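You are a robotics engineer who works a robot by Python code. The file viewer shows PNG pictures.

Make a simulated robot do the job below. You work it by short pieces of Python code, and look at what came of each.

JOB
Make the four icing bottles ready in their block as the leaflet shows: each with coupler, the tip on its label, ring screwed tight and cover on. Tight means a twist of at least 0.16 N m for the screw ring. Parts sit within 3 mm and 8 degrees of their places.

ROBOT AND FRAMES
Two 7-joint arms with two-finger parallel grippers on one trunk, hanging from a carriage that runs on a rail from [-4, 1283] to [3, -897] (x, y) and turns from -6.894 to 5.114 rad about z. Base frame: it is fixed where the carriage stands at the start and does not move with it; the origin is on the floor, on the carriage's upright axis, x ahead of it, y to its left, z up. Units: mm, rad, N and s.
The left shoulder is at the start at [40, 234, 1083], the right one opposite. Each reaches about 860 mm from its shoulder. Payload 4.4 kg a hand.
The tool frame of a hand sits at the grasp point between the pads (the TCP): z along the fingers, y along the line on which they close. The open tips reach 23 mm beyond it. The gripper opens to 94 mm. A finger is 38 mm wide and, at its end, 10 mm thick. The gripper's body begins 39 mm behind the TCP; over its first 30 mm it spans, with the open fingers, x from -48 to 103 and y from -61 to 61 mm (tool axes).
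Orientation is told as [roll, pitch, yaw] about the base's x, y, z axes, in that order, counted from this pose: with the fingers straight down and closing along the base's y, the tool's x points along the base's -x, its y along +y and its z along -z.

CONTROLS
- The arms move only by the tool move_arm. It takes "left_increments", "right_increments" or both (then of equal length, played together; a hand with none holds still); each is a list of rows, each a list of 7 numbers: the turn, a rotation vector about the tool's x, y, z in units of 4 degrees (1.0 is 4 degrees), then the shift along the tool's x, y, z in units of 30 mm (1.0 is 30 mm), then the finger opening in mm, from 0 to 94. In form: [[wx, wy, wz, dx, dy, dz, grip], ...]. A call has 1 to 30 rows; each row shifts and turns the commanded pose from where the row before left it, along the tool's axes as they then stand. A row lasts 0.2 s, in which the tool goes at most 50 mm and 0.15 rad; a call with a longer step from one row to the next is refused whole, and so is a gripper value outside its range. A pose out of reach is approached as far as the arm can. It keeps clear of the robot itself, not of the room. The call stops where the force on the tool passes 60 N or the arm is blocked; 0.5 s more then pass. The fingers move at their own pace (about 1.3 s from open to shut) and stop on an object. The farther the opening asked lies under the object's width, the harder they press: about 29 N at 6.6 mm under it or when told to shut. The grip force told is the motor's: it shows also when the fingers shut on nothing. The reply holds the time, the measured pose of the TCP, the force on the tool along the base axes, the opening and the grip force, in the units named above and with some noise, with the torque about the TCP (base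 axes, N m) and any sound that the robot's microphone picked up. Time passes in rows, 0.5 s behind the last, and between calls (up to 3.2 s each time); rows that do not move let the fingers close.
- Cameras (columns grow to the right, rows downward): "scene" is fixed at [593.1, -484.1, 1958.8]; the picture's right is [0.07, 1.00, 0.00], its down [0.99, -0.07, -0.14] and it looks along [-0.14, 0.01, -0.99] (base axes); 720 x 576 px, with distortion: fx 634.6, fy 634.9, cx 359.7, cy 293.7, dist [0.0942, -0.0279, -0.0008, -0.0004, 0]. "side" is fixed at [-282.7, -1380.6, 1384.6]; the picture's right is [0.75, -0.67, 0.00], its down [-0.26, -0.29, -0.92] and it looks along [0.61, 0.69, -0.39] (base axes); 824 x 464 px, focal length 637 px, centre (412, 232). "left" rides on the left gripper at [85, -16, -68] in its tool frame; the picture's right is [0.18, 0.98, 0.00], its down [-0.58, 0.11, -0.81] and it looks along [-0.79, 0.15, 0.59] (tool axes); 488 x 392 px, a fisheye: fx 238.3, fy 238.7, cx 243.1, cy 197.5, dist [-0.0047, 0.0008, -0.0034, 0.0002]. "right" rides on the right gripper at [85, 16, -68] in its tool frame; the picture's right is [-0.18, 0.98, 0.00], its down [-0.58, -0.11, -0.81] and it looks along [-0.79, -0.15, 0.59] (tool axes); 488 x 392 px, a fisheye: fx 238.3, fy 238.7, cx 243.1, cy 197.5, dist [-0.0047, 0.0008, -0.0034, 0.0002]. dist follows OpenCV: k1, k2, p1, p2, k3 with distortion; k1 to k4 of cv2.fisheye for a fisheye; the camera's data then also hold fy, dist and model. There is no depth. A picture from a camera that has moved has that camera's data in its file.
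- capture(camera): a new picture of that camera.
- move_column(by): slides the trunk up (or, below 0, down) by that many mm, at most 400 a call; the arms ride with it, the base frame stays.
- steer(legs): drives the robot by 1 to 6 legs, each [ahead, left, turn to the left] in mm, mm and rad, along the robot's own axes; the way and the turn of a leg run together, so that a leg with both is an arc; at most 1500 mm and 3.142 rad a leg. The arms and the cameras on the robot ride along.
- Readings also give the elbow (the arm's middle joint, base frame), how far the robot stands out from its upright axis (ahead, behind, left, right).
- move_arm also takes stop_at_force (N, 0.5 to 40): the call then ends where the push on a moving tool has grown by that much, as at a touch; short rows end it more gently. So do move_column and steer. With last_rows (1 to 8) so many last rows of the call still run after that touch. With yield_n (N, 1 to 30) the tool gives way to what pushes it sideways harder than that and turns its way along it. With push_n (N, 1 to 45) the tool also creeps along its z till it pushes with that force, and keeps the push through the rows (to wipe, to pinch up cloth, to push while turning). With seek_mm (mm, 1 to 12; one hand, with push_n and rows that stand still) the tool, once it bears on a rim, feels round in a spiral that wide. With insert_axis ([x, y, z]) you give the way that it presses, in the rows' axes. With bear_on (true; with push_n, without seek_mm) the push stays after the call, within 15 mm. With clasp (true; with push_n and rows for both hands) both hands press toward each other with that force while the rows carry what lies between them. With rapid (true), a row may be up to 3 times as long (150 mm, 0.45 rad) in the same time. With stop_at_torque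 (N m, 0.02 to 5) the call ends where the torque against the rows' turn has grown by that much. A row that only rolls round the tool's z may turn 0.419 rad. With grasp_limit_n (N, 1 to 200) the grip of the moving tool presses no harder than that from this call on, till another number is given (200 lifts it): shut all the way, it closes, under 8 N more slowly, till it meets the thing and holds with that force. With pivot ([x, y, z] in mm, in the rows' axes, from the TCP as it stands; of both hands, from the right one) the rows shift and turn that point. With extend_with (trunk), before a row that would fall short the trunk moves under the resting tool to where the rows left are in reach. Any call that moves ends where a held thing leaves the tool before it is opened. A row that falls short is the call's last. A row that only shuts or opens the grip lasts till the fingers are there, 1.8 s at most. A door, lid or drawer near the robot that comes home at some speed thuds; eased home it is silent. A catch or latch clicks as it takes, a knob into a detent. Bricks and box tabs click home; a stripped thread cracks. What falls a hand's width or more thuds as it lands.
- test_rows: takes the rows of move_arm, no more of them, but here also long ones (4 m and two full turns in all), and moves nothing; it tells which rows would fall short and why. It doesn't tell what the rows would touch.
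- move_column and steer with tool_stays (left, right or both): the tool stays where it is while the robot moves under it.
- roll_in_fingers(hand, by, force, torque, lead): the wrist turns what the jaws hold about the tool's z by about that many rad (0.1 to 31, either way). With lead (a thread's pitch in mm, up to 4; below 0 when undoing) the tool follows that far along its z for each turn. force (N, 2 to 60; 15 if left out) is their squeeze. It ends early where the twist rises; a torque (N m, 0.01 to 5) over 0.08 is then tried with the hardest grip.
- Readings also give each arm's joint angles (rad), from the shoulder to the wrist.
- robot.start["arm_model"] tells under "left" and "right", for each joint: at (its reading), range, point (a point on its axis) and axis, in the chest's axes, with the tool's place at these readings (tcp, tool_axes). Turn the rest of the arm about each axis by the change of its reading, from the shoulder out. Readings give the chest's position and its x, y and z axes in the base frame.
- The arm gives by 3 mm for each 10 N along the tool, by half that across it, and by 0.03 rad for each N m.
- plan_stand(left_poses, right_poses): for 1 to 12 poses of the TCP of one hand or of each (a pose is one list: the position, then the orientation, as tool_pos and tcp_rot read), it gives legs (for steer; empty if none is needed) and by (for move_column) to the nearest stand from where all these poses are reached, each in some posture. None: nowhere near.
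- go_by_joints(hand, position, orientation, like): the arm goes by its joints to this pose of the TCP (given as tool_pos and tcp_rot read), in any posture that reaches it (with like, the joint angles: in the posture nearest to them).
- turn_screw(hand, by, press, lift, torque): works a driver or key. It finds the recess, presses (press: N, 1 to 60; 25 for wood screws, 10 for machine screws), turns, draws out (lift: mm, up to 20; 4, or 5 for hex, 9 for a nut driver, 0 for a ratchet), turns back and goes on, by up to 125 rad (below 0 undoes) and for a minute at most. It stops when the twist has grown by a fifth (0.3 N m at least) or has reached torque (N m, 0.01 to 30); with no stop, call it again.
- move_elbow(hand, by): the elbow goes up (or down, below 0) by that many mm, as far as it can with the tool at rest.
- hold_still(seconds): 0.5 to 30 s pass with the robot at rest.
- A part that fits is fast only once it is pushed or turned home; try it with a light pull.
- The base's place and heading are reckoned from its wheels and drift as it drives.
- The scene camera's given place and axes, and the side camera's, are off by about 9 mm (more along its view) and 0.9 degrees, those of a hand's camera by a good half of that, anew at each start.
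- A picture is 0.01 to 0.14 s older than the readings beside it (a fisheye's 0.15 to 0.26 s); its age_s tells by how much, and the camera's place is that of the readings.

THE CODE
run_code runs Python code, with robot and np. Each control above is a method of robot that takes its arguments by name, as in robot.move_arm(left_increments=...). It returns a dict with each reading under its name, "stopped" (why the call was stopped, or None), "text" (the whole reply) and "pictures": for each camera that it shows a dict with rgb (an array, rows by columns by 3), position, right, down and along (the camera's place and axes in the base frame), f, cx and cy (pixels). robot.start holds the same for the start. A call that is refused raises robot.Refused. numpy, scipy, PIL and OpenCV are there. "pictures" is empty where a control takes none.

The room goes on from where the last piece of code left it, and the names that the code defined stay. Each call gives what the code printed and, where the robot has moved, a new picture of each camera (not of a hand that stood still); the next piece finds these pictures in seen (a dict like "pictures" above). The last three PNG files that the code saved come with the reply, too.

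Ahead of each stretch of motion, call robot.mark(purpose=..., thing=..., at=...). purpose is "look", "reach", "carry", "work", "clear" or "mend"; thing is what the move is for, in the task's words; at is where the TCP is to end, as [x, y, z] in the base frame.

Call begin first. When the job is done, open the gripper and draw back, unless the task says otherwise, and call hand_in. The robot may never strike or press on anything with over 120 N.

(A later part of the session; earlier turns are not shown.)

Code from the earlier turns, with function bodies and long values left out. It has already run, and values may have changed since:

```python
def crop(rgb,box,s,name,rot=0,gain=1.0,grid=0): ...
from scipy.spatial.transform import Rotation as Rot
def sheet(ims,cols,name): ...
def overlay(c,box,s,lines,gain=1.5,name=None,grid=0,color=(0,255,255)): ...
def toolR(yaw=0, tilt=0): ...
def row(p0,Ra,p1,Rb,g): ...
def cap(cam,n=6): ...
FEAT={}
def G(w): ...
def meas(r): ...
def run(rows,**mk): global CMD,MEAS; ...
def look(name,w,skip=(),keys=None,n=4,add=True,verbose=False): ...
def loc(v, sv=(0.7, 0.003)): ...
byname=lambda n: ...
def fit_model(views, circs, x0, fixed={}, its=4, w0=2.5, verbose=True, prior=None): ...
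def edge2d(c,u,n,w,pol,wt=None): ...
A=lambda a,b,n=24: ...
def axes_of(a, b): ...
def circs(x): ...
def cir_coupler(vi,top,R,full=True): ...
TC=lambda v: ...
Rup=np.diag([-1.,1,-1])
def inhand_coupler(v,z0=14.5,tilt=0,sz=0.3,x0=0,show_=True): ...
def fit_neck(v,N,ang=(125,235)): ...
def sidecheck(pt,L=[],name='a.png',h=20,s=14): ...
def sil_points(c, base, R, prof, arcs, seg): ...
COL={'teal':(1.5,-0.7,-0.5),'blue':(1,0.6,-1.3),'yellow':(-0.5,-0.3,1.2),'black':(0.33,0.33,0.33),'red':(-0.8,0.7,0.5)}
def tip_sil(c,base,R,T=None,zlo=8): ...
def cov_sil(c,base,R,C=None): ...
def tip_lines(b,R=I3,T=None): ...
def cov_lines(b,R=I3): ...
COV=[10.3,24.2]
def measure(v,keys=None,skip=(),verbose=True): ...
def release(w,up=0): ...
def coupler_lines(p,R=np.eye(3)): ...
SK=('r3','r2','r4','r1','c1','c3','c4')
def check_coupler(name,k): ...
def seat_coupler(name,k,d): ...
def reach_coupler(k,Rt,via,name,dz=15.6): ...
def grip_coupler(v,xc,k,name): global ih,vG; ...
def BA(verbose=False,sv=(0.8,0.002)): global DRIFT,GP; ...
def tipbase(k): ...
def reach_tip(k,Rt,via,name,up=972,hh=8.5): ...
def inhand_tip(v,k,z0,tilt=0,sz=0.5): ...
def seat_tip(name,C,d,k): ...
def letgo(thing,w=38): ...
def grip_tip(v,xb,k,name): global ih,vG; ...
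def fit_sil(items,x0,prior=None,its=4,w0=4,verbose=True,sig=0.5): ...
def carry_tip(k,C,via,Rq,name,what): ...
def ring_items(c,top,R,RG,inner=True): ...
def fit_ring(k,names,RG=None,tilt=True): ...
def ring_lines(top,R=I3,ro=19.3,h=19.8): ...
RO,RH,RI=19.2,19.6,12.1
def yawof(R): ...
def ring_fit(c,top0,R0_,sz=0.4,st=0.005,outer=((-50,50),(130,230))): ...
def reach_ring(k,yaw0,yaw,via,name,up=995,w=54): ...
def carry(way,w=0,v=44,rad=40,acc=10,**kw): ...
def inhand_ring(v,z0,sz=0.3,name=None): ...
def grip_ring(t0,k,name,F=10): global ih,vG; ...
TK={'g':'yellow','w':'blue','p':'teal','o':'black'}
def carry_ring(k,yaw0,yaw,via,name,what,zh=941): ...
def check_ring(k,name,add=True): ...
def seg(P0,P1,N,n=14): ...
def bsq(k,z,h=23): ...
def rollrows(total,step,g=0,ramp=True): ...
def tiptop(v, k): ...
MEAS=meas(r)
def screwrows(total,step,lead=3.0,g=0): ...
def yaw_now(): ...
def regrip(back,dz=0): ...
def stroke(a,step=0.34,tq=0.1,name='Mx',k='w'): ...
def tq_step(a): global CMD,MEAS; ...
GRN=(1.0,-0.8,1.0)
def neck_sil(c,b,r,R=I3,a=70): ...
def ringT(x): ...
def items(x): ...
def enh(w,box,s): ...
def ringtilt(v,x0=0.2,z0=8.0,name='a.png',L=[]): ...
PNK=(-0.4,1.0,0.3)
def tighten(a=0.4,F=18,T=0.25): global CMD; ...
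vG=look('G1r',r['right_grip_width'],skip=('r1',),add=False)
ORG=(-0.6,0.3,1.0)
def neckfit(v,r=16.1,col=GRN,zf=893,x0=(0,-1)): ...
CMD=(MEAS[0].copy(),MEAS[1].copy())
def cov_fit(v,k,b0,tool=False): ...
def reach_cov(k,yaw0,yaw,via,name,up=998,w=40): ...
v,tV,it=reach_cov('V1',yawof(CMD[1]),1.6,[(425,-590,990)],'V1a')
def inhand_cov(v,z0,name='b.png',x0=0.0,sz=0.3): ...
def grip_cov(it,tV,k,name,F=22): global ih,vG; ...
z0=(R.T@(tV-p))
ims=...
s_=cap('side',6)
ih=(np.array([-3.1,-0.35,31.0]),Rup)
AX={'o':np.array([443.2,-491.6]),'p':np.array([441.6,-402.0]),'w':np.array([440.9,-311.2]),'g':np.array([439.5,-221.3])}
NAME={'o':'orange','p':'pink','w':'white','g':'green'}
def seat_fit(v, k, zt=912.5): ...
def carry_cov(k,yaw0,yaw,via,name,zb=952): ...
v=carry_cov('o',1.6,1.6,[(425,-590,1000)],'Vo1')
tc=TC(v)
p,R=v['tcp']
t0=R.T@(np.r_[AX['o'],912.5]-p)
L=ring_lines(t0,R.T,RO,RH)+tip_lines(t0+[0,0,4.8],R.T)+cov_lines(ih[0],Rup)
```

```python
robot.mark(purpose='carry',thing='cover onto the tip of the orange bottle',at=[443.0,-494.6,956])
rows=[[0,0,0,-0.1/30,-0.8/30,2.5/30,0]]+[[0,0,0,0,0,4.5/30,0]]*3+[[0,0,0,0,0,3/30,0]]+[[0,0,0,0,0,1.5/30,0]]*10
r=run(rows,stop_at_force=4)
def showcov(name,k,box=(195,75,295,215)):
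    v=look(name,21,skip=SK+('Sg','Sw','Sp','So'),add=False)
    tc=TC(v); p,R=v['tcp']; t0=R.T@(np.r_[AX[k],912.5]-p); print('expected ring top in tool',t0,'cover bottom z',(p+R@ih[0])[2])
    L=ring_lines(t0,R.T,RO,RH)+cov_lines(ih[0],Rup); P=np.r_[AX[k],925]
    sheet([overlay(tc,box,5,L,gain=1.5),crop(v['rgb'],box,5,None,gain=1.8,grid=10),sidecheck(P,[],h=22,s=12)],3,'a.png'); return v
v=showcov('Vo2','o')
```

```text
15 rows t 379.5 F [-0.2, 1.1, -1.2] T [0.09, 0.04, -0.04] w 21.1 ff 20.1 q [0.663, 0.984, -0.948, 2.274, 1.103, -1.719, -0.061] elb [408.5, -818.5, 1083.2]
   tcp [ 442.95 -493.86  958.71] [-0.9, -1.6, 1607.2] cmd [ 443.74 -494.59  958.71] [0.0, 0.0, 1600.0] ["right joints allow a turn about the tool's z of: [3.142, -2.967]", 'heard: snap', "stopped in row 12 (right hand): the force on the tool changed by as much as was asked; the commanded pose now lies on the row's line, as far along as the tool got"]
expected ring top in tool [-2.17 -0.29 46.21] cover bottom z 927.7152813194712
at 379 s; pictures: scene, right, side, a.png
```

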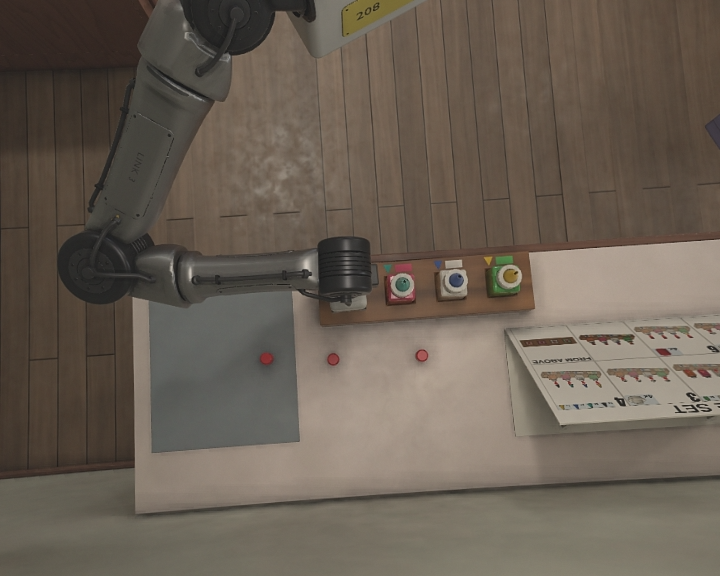

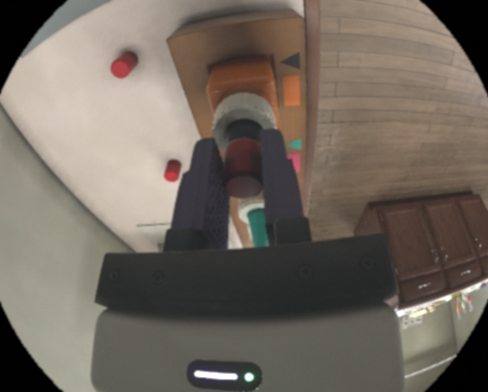

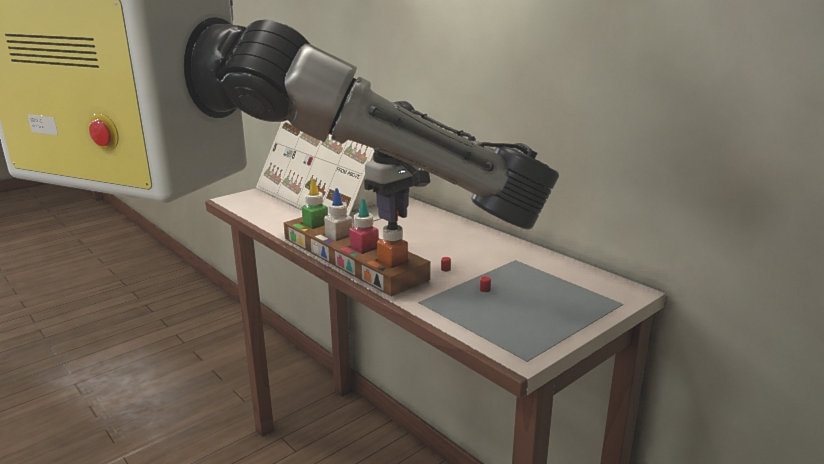

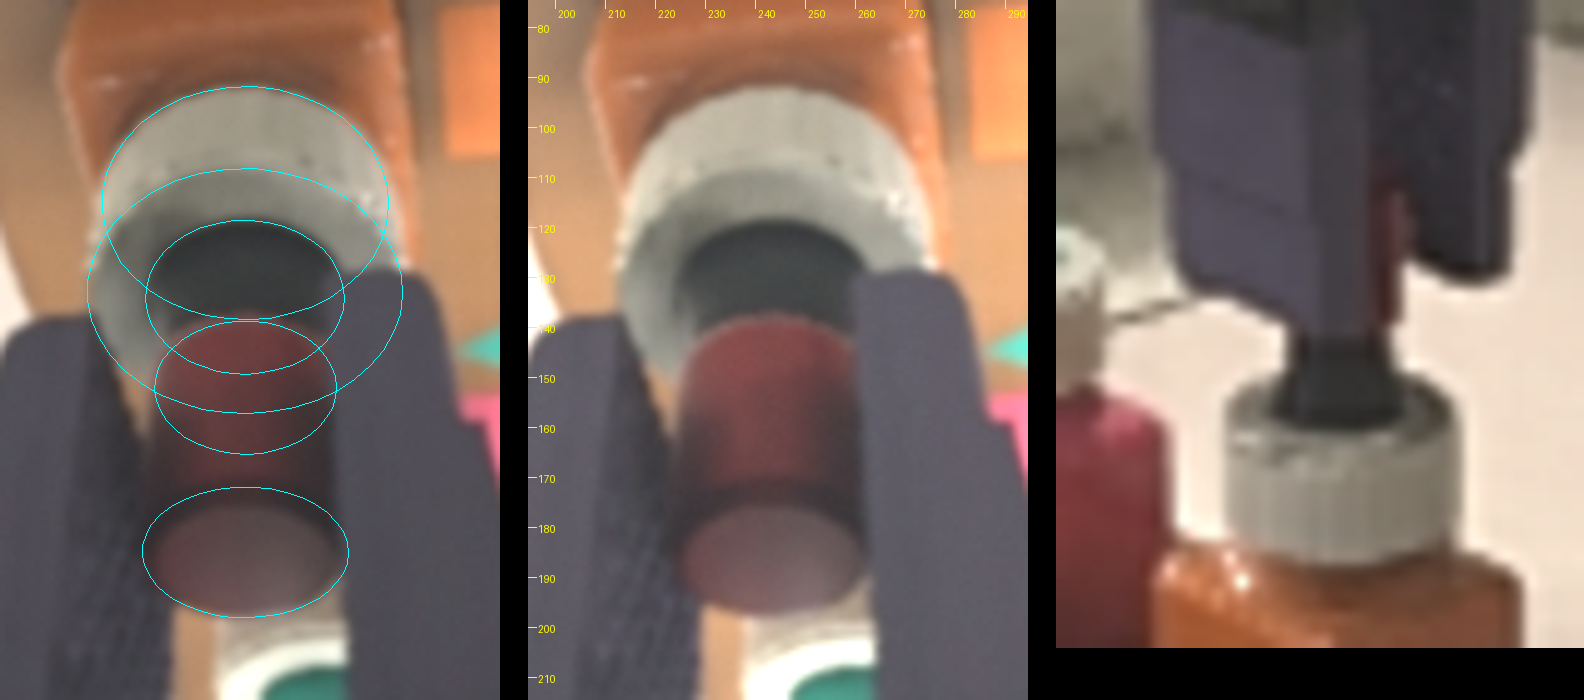

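```python
robot.mark(purpose='work',thing='cover on the orange bottle, press home and try with a light pull',at=[443.0,-494.0,958.7])
vA=v
r=run([[0,0,0,0,0,1.5/30,0]]*2+[G(0)]*2)
r=run([[0,0,0,0,0,-3.2/30,0]]*2+[G(0)]*3); print(r['right_mean force'])
v=showcov('Vo3','o')
sheet([crop(w['rgb'],(185,35,305,205),5,None,gain=1.7,grid=10) for w in (vA,v)],2,'b.png')
```

```text
4 rows t 380.3 F [-1.1, 2.1, 8.1] T [0.06, 0.07, -0.01] w 21.1 ff 19.9 q [0.661, 0.986, -0.946, 2.274, 1.103, -1.714, -0.063] elb [408.5, -818.5, 1083.2]
   tcp [ 443.09 -494.11  958.3 ] [-0.9, -5.0, 1609.8] cmd [ 443.74 -494.59  955.71] [0.0, 0.0, 1600.0] ["right joints allow a turn about the tool's z of: [3.142, -2.967]"]
5 rows t 381.4 F [-0.4, 1.3, -2.4] T [0.15, -0.03, 0.01] w 21.1 ff 19.9 q [0.667, 0.99, -0.942, 2.279, 1.112, -1.721, -0.059] elb [406.3, -816.5, 1088.5]
   tcp [ 443.19 -494.6   962.6 ] [-1.6, -4.9, 1607.6] cmd [ 443.74 -494.59  962.11] [0.0, 0.0, 1600.0] ["right joints allow a turn about the tool's z of: [3.142, -2.967]"]
[0.14, 1.52, -2.02]
expected ring top in tool [-2.75 -0.04 50.12] cover bottom z 931.6176712374099
at 381 s; pictures: scene, right, side, a.png, b.png
```

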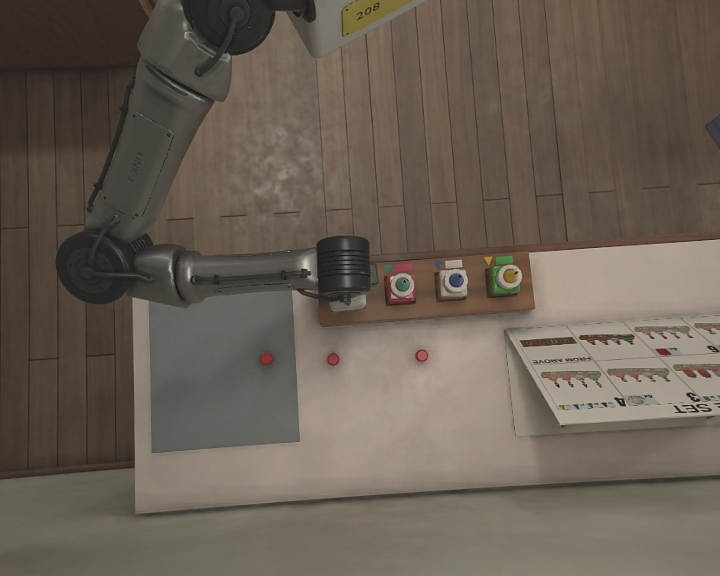

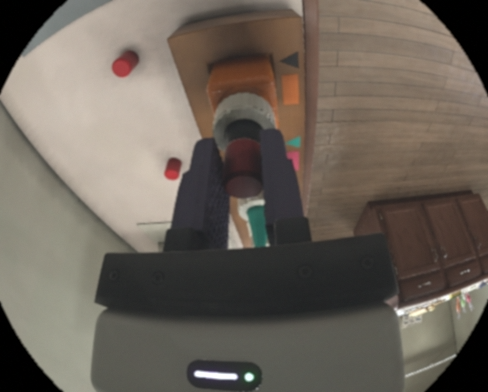

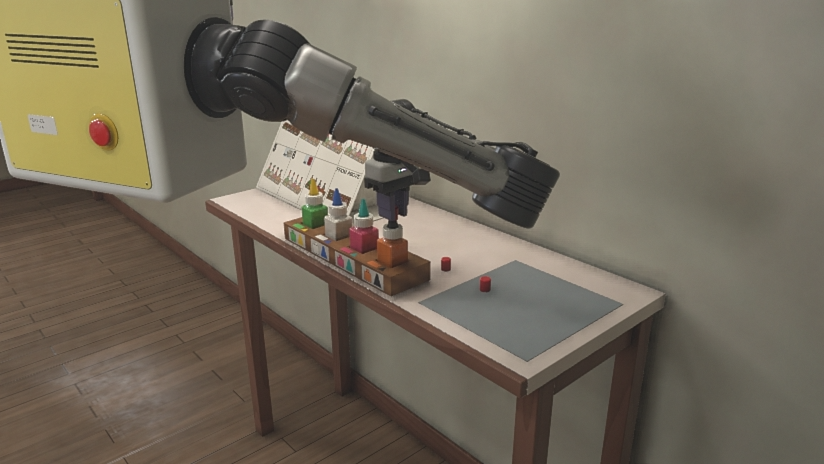

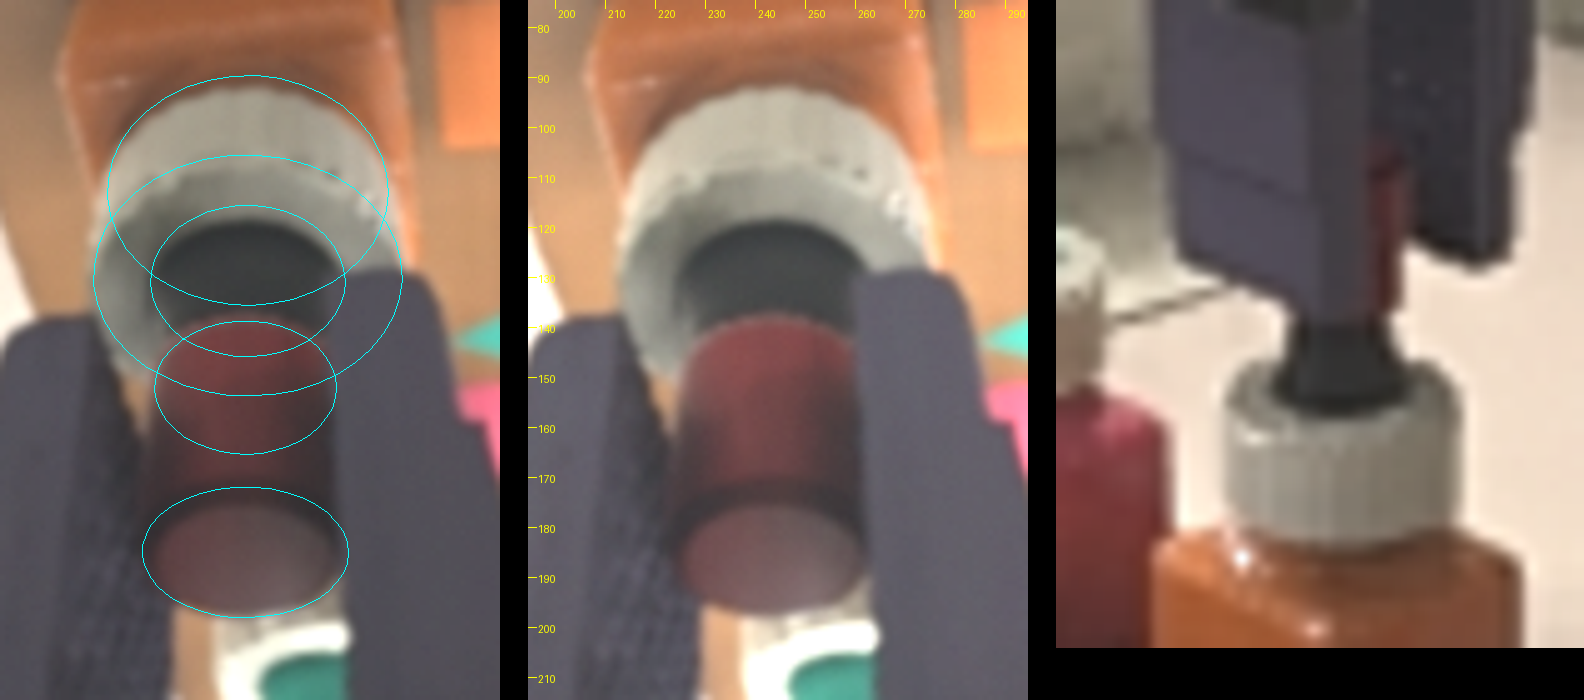

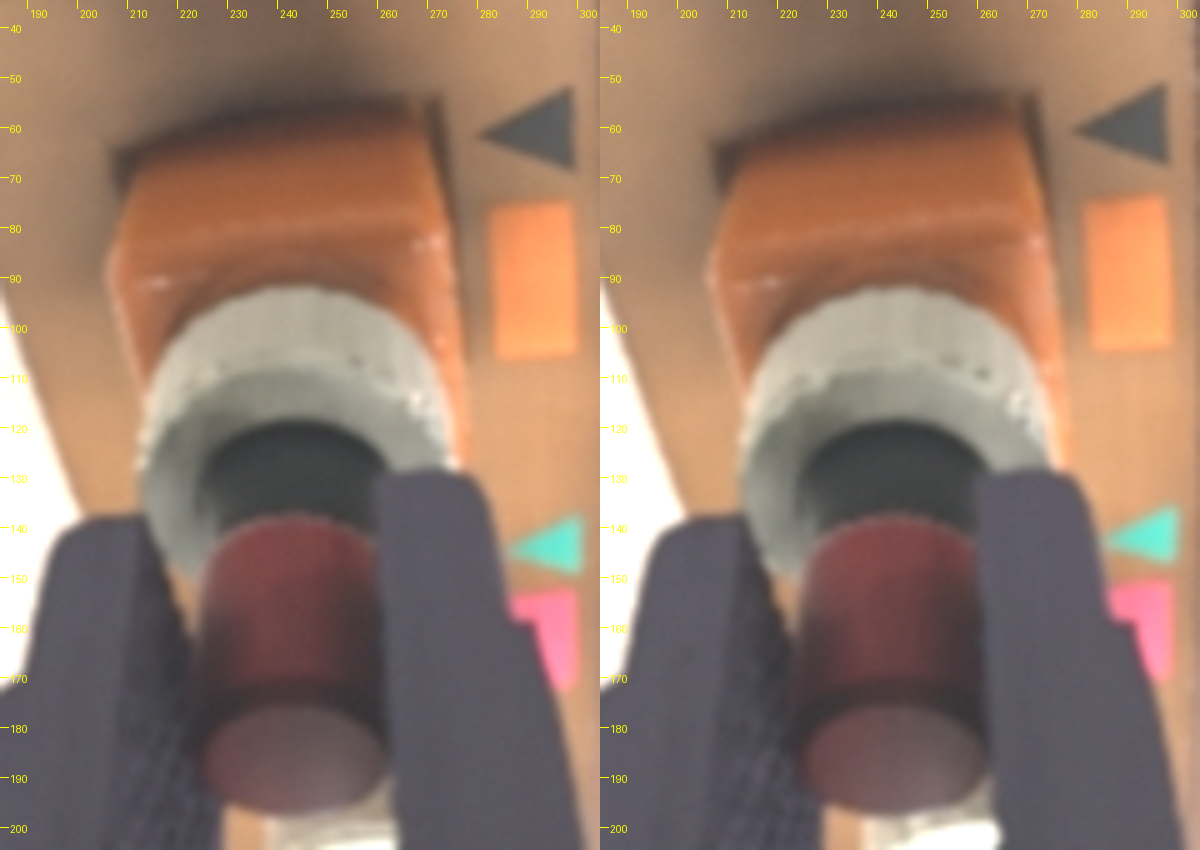

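```python
robot.mark(purpose='clear',thing='cover on the orange bottle',at=[443.0,-494.0,990])
r=run([[0,0,0,0,0,2.2/30,0]]*2+[G(0),G(38)])
vO3=look('Vo4',38,skip=SK+('Sg','Sw','Sp','So'),add=False)
v,tV,it=reach_cov('V2',1.6,1.6,[(470,-550,990)],'V2a',up=993)
```

```text
4 rows t 382.7 F [-0.1, 1.1, 0.2] T [-0.01, 0.0, -0.01] w 38.0 ff 0.1 q [0.663, 0.984, -0.949, 2.272, 1.1, -1.723, -0.061] elb [407.3, -819.6, 1084.9]
   tcp [ 443.96 -494.51  957.07] [-2.2, 2.9, 1607.7] cmd [ 443.74 -494.59  957.71] [0.0, 0.0, 1600.0] ["right joints allow a turn about the tool's z of: [3.142, -2.967]"]
12 rows t 385.7 F [-0.4, -0.3, 0.4] T [0.0, 0.01, 0.03] w 40.1 ff 0.0 q [0.438, 1.194, -0.935, 1.799, 1.101, -1.227, -0.602] elb [360.7, -884.7, 1115.6]
   tcp [ 547.65 -646.05  830.71] [-3.4, 6.1, 1610.7] cmd [ 547.15 -645.7   831.  ] [0.0, 0.0, 1600.0] ["right joints allow a turn about the tool's z of: [5.236, -2.443]"]
    matA [-1.6   1.32] 0 0.1 
    matB [2.18 1.89] 0 0.1 
   loc ['matA', 'matB'] e [ 0.13  0.28 -1.05] [-1.07  0.67 -0.73] tcp [ 547.8  -645.85  829.55] [  -2.74    7.11 1609.99]
fit [ 547.25 -645.09] med px, used [0.29 1.  ] sd [0.07 0.13]
cover [ 547.15 -645.7   800.8 ] seen [ 547.25 -645.09  800.8 ] base in tool [-0.99  0.6  28.74]
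at 386 s; pictures: scene, right, side, a.png
```

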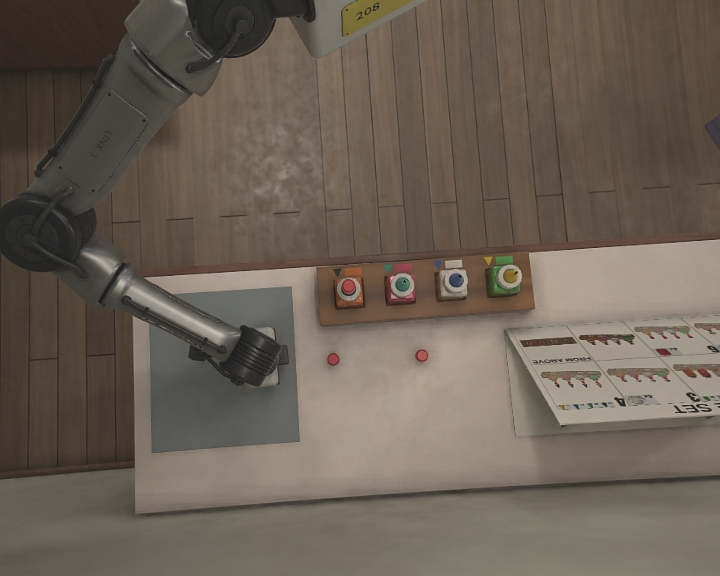

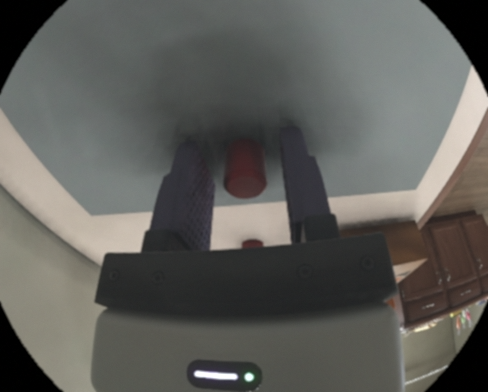

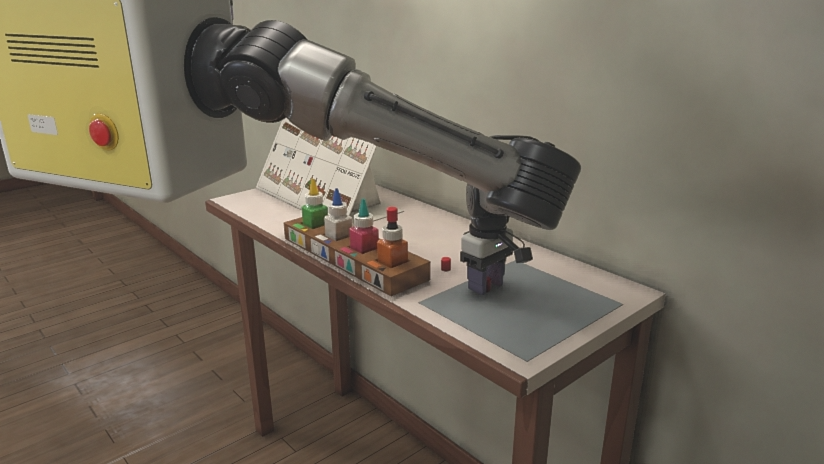

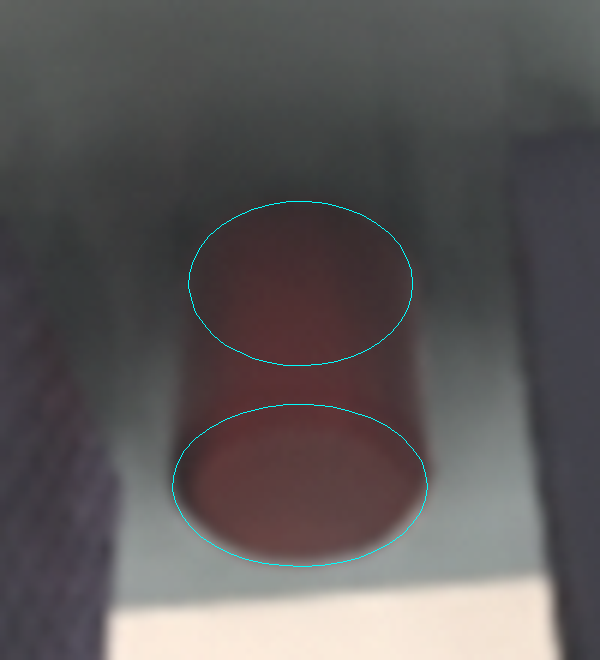

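```python
def inhand_cov(v,z0,name='b.png',x0=-1.0):
    tc=TC(v); tc['mask']=None; r,h=10.5,24.2; best=None
    for xs in (x0,x0-2,x0+2):
        x=fit_sil(lambda x:[(tc,sil_points(tc,np.array([x[0],-0.35,z0]),Rup,None,[(r-0.6,h-0.6,145,215,12)],[]),0,None)],[xs],w0=3,verbose=False)
        if x is not None and (best is None or fit_sil.q[1]-fit_sil.q[0]>best[1]): best=(x,fit_sil.q[1]-fit_sil.q[0],fit_sil.q)
    b=np.array([best[0][0],-0.35,z0]); print('cover in hand',b,best[2])
    if name: overlay(tc,(205,115,285,215),7,cov_lines(b,Rup),gain=2.2,name=name)
    return b,Rup
def grip_cov(it,tV,k,name,F=22):
    global ih,vG
    r=run([row(*CMD,CMD[0]+CMD[1]@[it[0],it[1]+0.35,(it[2]-30.2)*0.5],CMD[1],32),G(0)],grasp_limit_n=F)
    assert 17<r['right_grip_width']<23
    vG=look(name,r['right_grip_width'],skip=(k,),add=False); FEAT.pop(k,None)
    p,R=loc(vG); z0=(R.T@(tV-p))[2]; ih=inhand_cov(vG,z0)
grip_cov(it,tV,'V2','V2b')
```

```text
2 rows t 387.0 F [0.4, -0.5, 1.1] T [0.01, 0.02, -0.02] w 20.9 ff 20.2 q [0.438, 1.194, -0.935, 1.805, 1.101, -1.23, -0.599] elb [365.9, -884.7, 1118.0]
   tcp [ 546.6  -644.48  832.38] [-4.1, 5.1, 1611.5] cmd [ 546.18 -644.74  831.73] [0.0, 0.0, 1600.0] ["right joints allow a turn about the tool's z of: [5.236, -2.443]"]
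   loc ['matA', 'matB'] e [ 0.16  0.12 -1.51] [-1.56  1.31 -1.5 ] tcp [ 546.8  -644.48  830.72] [  -2.73    6.61 1610.02]
cover in hand [-0.39 -0.35 29.93] (0.0753598075374353, 1.0)
at 387 s; pictures: scene, right, side, b.png
```

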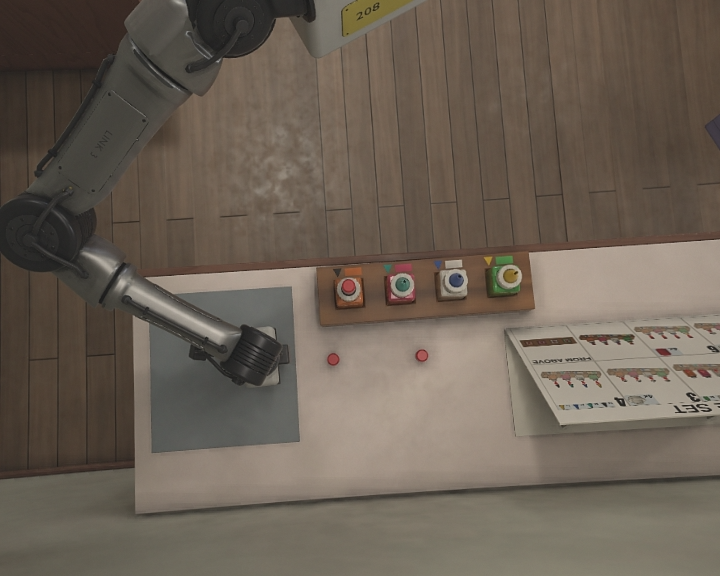

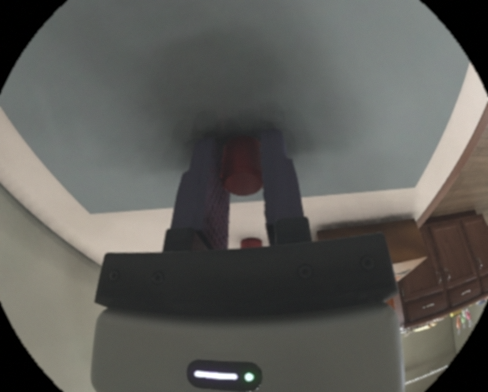

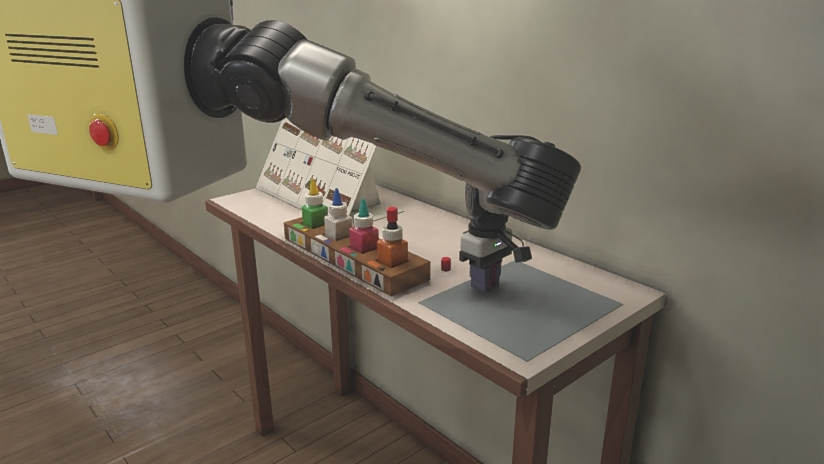

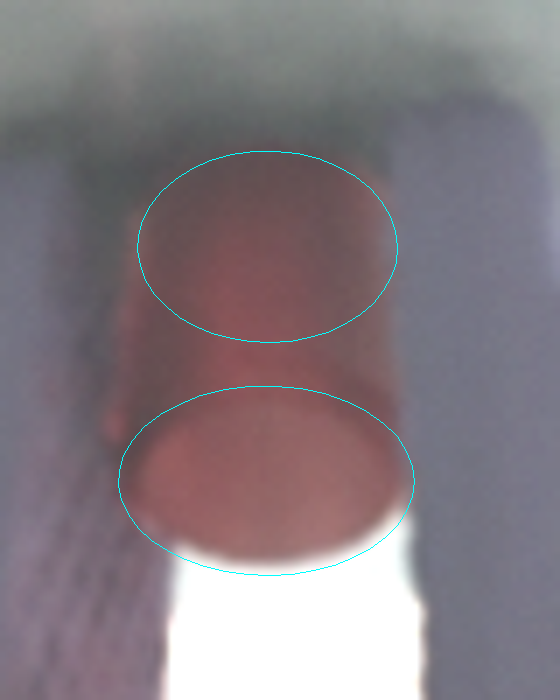

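```python
ih=(np.array([-0.7,-0.35,30.3]),Rup)
def hovershow(v,k):
    tc=TC(v); p,R=v['tcp']; t0=R.T@(np.r_[AX[k],912.5]-p); print('expected ring top in tool',t0)
    t,Rb=seat_fit(v,k); print('fitted',t)
    L=ring_lines(t,R.T,RO,RH)+tip_lines(t+R.T@[0,0,-4.8],R.T)+cov_lines(ih[0],Rup)
    sheet([overlay(tc,(195,65,295,215),6,L,gain=1.5),crop(v['rgb'],(195,65,295,215),6,None,gain=1.7,grid=10)],2,'a.png'); return t
v=carry_cov('p',1.6,1.6,[(515,-510,1000)],'Vp1'); t=hovershow(v,'p')
```

```text
15 rows t 390.2 F [-0.4, 0.6, -0.7] T [0.01, 0.01, 0.01] w 20.9 ff 20.0 q [0.951, 0.763, -1.176, 2.171, 1.173, -1.768, 0.117] elb [459.4, -725.9, 1095.6]
   tcp [ 439.92 -403.    982.28] [-2.6, 6.2, 1611.6] cmd [ 441.27 -402.71  982.3 ] [0.0, 0.0, 1600.0] ["right joints allow a turn about the tool's z of: [2.967, -3.142]"]
    Lp [-0.24 -0.29] [ 7.1 15. ] 0.1 
    V4 [-0.76  0.38] [0.32 1.  ] 
expected ring top in tool [-1.36 -1.54 69.78]
fit [-1.99 -1.54] med px, used [0.38 1.  ] sd [0.12 0.16]
fitted [-1.99 -1.54 69.78]
at 390 s; pictures: scene, right, side, a.png
```

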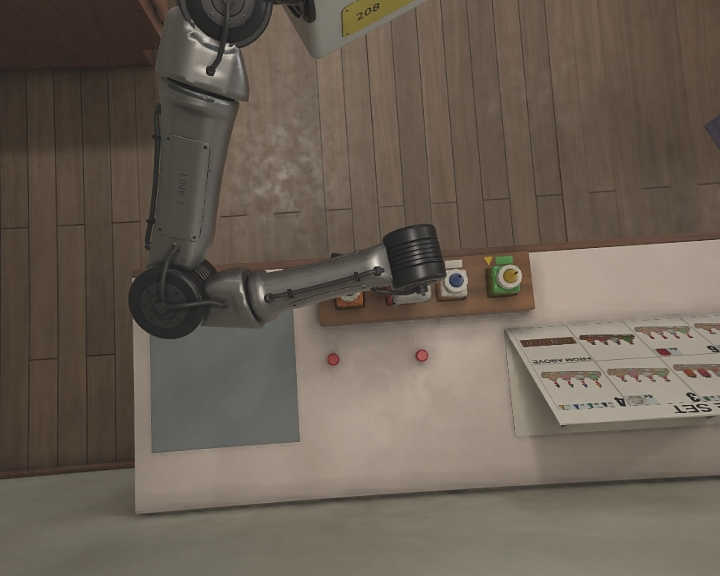

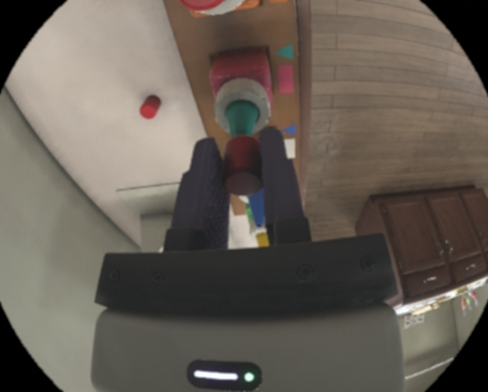

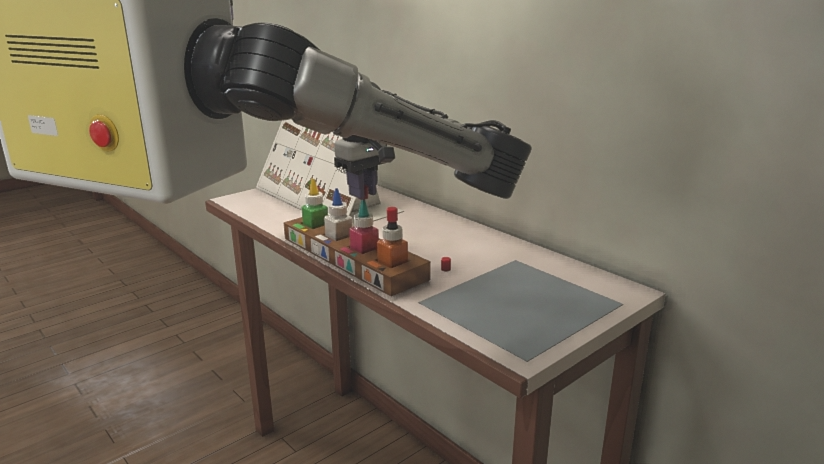

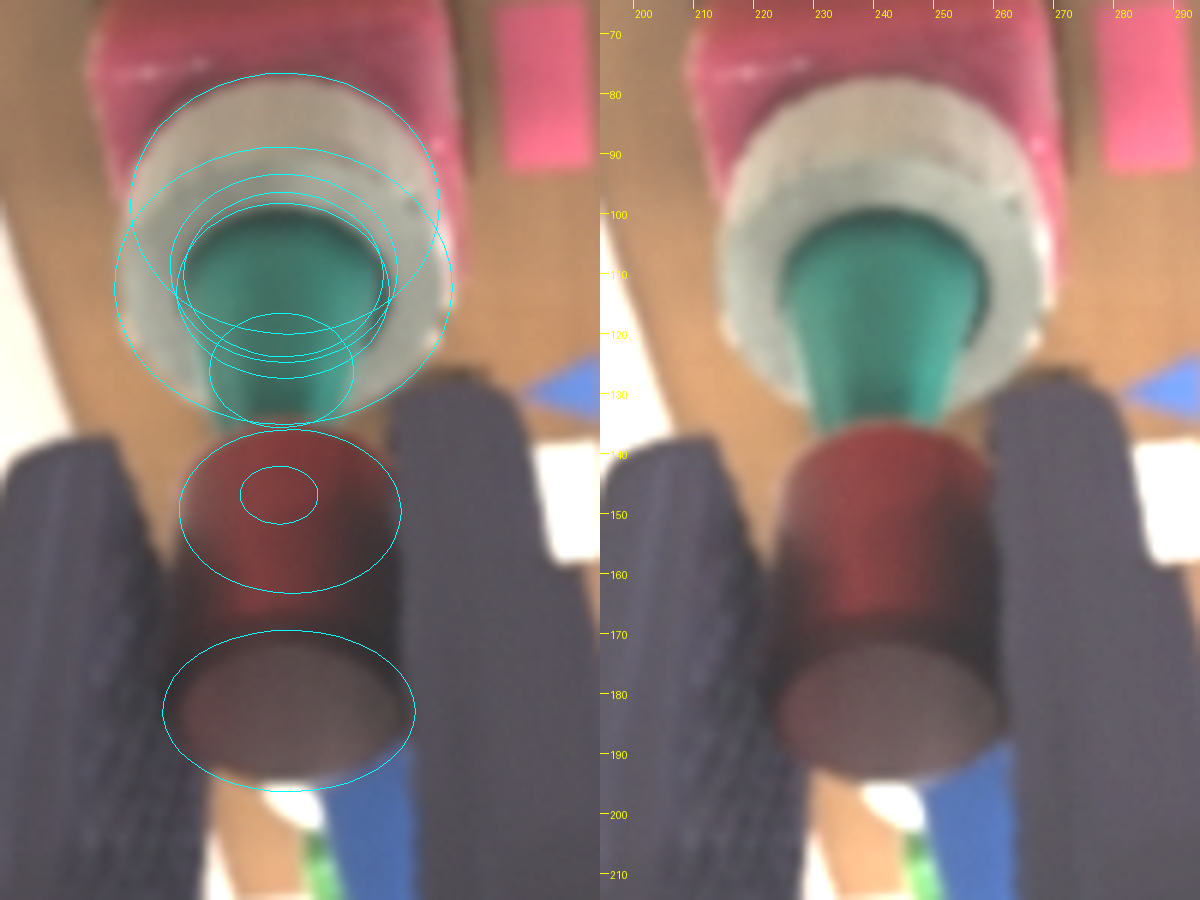

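```python
def press_cov(k,dx,dy,name):
    robot.mark(purpose='work',thing='cover on the '+NAME[k]+' bottle, press home and try with a light pull',at=[*map(float,CMD[0][:2]),958.0])
    zb=MEAS[0][2]-ih[0][2]; fast=zb-932.5
    rows=[[0,0,0,dx/30,dy/30,2.5/30,0]]+[[0,0,0,0,0,(fast-2.5)/4/30,0]]*4+[[0,0,0,0,0,1.6/30,0]]*7
    r=run(rows,stop_at_force=7)
    vA=showcov(name+'a',k)
    if 'snap' not in r['text']: return None
    r=run([[0,0,0,0,0,-1.7/30,0]]*2+[G(0)]*3); print('mean force on the pull',r['right_mean force'])
    vB=look(name+'b',21,skip=SK+('Sg','Sw','Sp','So'),add=False)
    sheet([crop(w['rgb'],(185,35,305,205),5,None,gain=1.7,grid=10) for w in (vA,vB)],2,'b.png')
    return vA,vB
vP=press_cov('p',-1.7,-1.2,'Vp2')
```

```text
12 rows t 392.8 F [0.4, -0.2, 0.6] T [0.06, -0.02, 0.04] w 20.9 ff 20.6 q [0.918, 0.757, -1.199, 2.136, 1.122, -1.726, 0.091] elb [458.3, -729.1, 1082.1]
   tcp [ 441.82 -400.8   958.81] [-4.3, 1.3, 1612.6] cmd [ 442.42 -400.98  958.82] [0.0, 0.0, 1600.0] ["right joints allow a turn about the tool's z of: [2.967, -3.142]", 'heard: snap', "stopped in row 11 (right hand): the force on the tool changed by as much as was asked; the commanded pose now lies on the row's line, as far along as the tool got"]
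expected ring top in tool [ 1.13  0.47 46.31] cover bottom z 928.5147936475169
5 rows t 393.9 F [-0.8, -0.5, -2.4] T [0.1, -0.03, -0.02] w 20.9 ff 20.0 q [0.922, 0.757, -1.196, 2.142, 1.126, -1.731, 0.096] elb [456.8, -725.2, 1085.1]
   tcp [ 441.4  -401.09  960.86] [-4.9, 0.3, 1611.5] cmd [ 442.42 -400.98  962.22] [0.0, 0.0, 1600.0] ["right joints allow a turn about the tool's z of: [2.967, -3.142]"]
mean force on the pull [0.64, 0.71, -2.4]
at 394 s; pictures: scene, right, side, a.png, b.png
```

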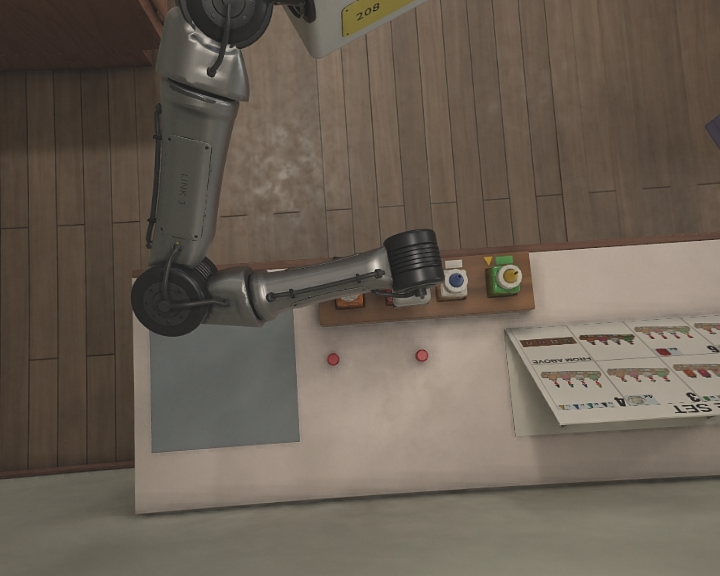

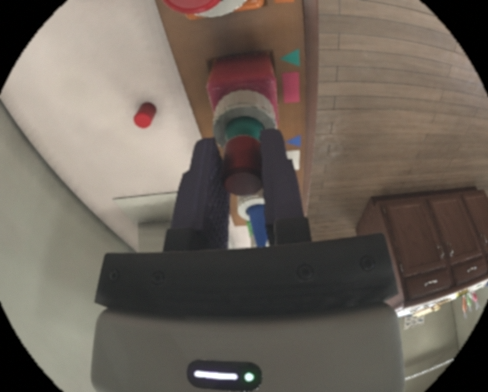

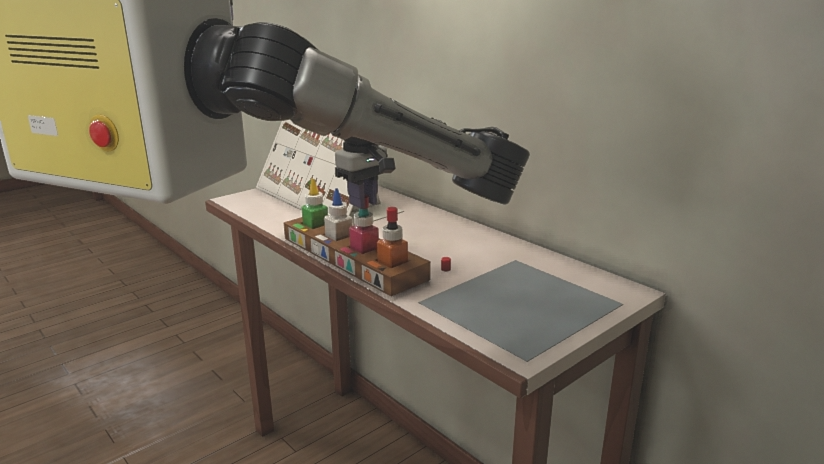

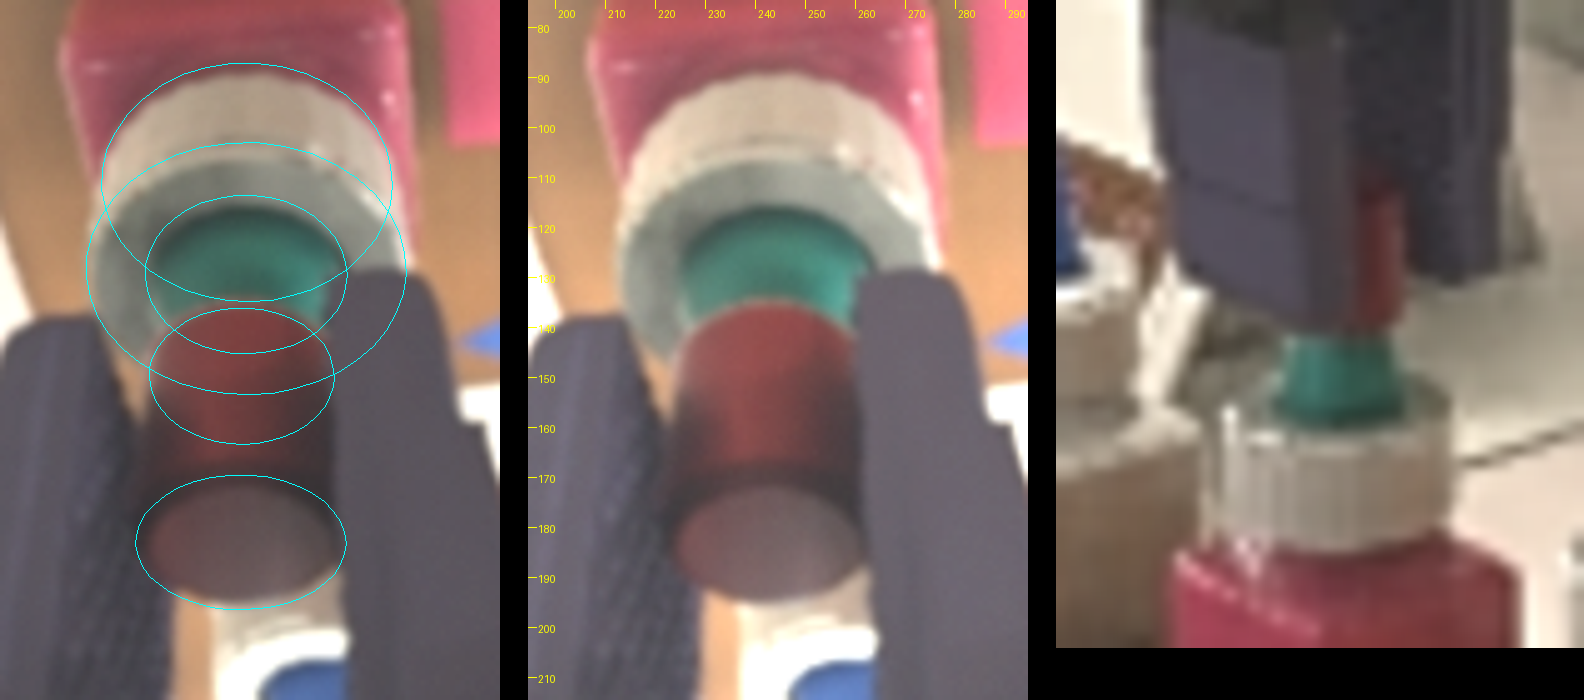

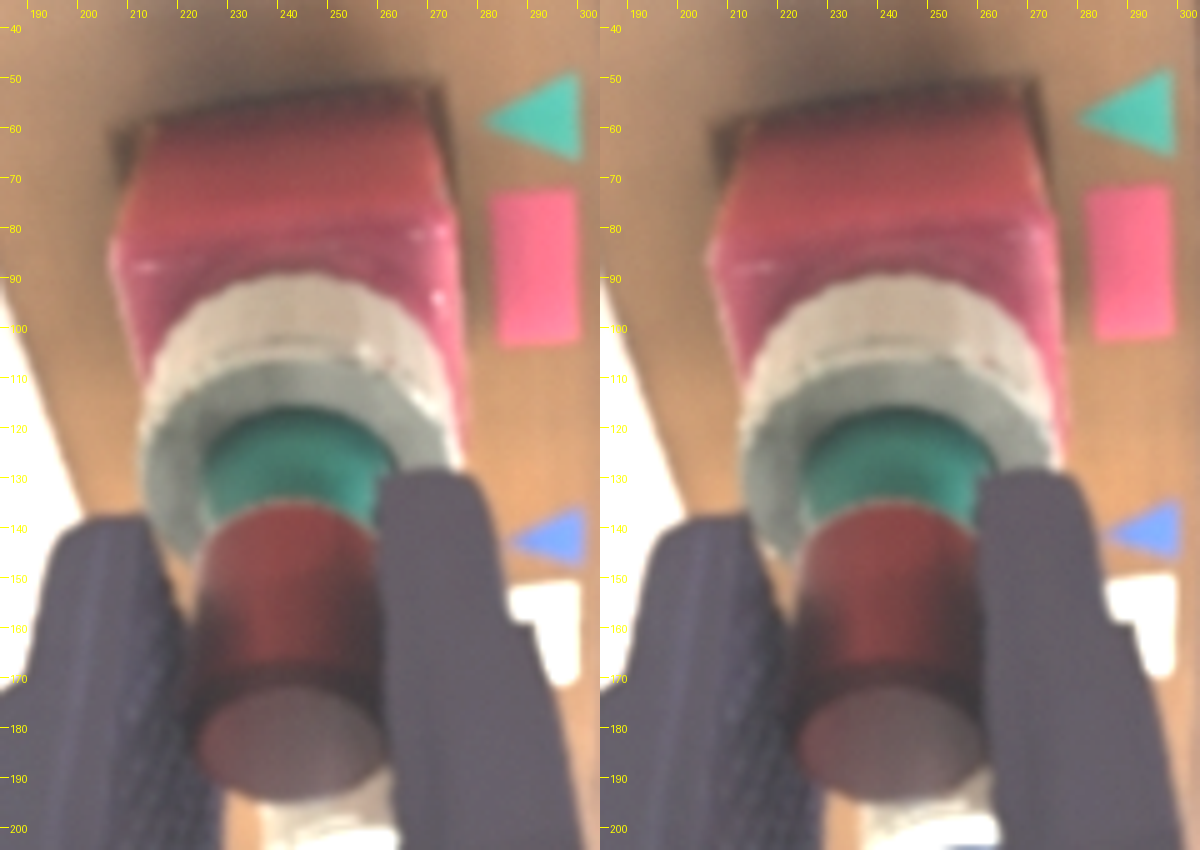

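```python
def leave_cov(k):
    robot.mark(purpose='clear',thing='cover on the '+NAME[k]+' bottle',at=[*map(float,CMD[0][:2]),990])
    return run([[0,0,0,0,0,1.9/30,0]]*2+[G(0),G(38)])
leave_cov('p')
vP3=look('Vp4',38,skip=SK+('Sg','Sw','Sp','So'),add=False)
v,tV,it=reach_cov('V3',1.6,1.6,[(515,-450,990)],'V3a',up=995)
```

```text
4 rows t 395.2 F [0.1, -0.1, 1.1] T [0.01, 0.04, -0.01] w 37.9 ff 0.1 q [0.916, 0.759, -1.199, 2.14, 1.121, -1.724, 0.093] elb [456.0, -725.9, 1083.6]
   tcp [ 441.75 -401.6   959.23] [-4.2, -0.5, 1612.1] cmd [ 442.42 -400.98  958.42] [0.0, 0.0, 1600.0] ["right joints allow a turn about the tool's z of: [2.967, -3.142]"]
12 rows t 398.1 F [0.1, 0.4, 0.9] T [0.03, 0.0, 0.0] w 39.6 ff 0.0 q [0.724, 0.965, -1.182, 1.737, 1.059, -1.325, -0.419] elb [414.1, -805.9, 1084.4]
   tcp [ 557.17 -526.91  828.13] [-4.5, -0.4, 1610.5] cmd [ 556.5  -527.01  829.  ] [0.0, 0.0, 1600.0] ["right joints allow a turn about the tool's z of: [4.712, -2.618]"]
    Lo [-0.43 -0.13] [ 7.2 15.2] 1.28 REJ
   loc [] e [0. 0. 0.] [0. 0. 0.] tcp [ 557.17 -526.91  828.13] [  -4.52   -0.44 1610.48]
fit [ 556.65 -524.21] med px, used [0.4 1. ] sd [0.08 0.15]
cover [ 556.5  -527.01  798.8 ] seen [ 556.65 -524.21  798.8 ] base in tool [-2.71  0.55 29.33]
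at 398 s; pictures: scene, right, side, a.png
```

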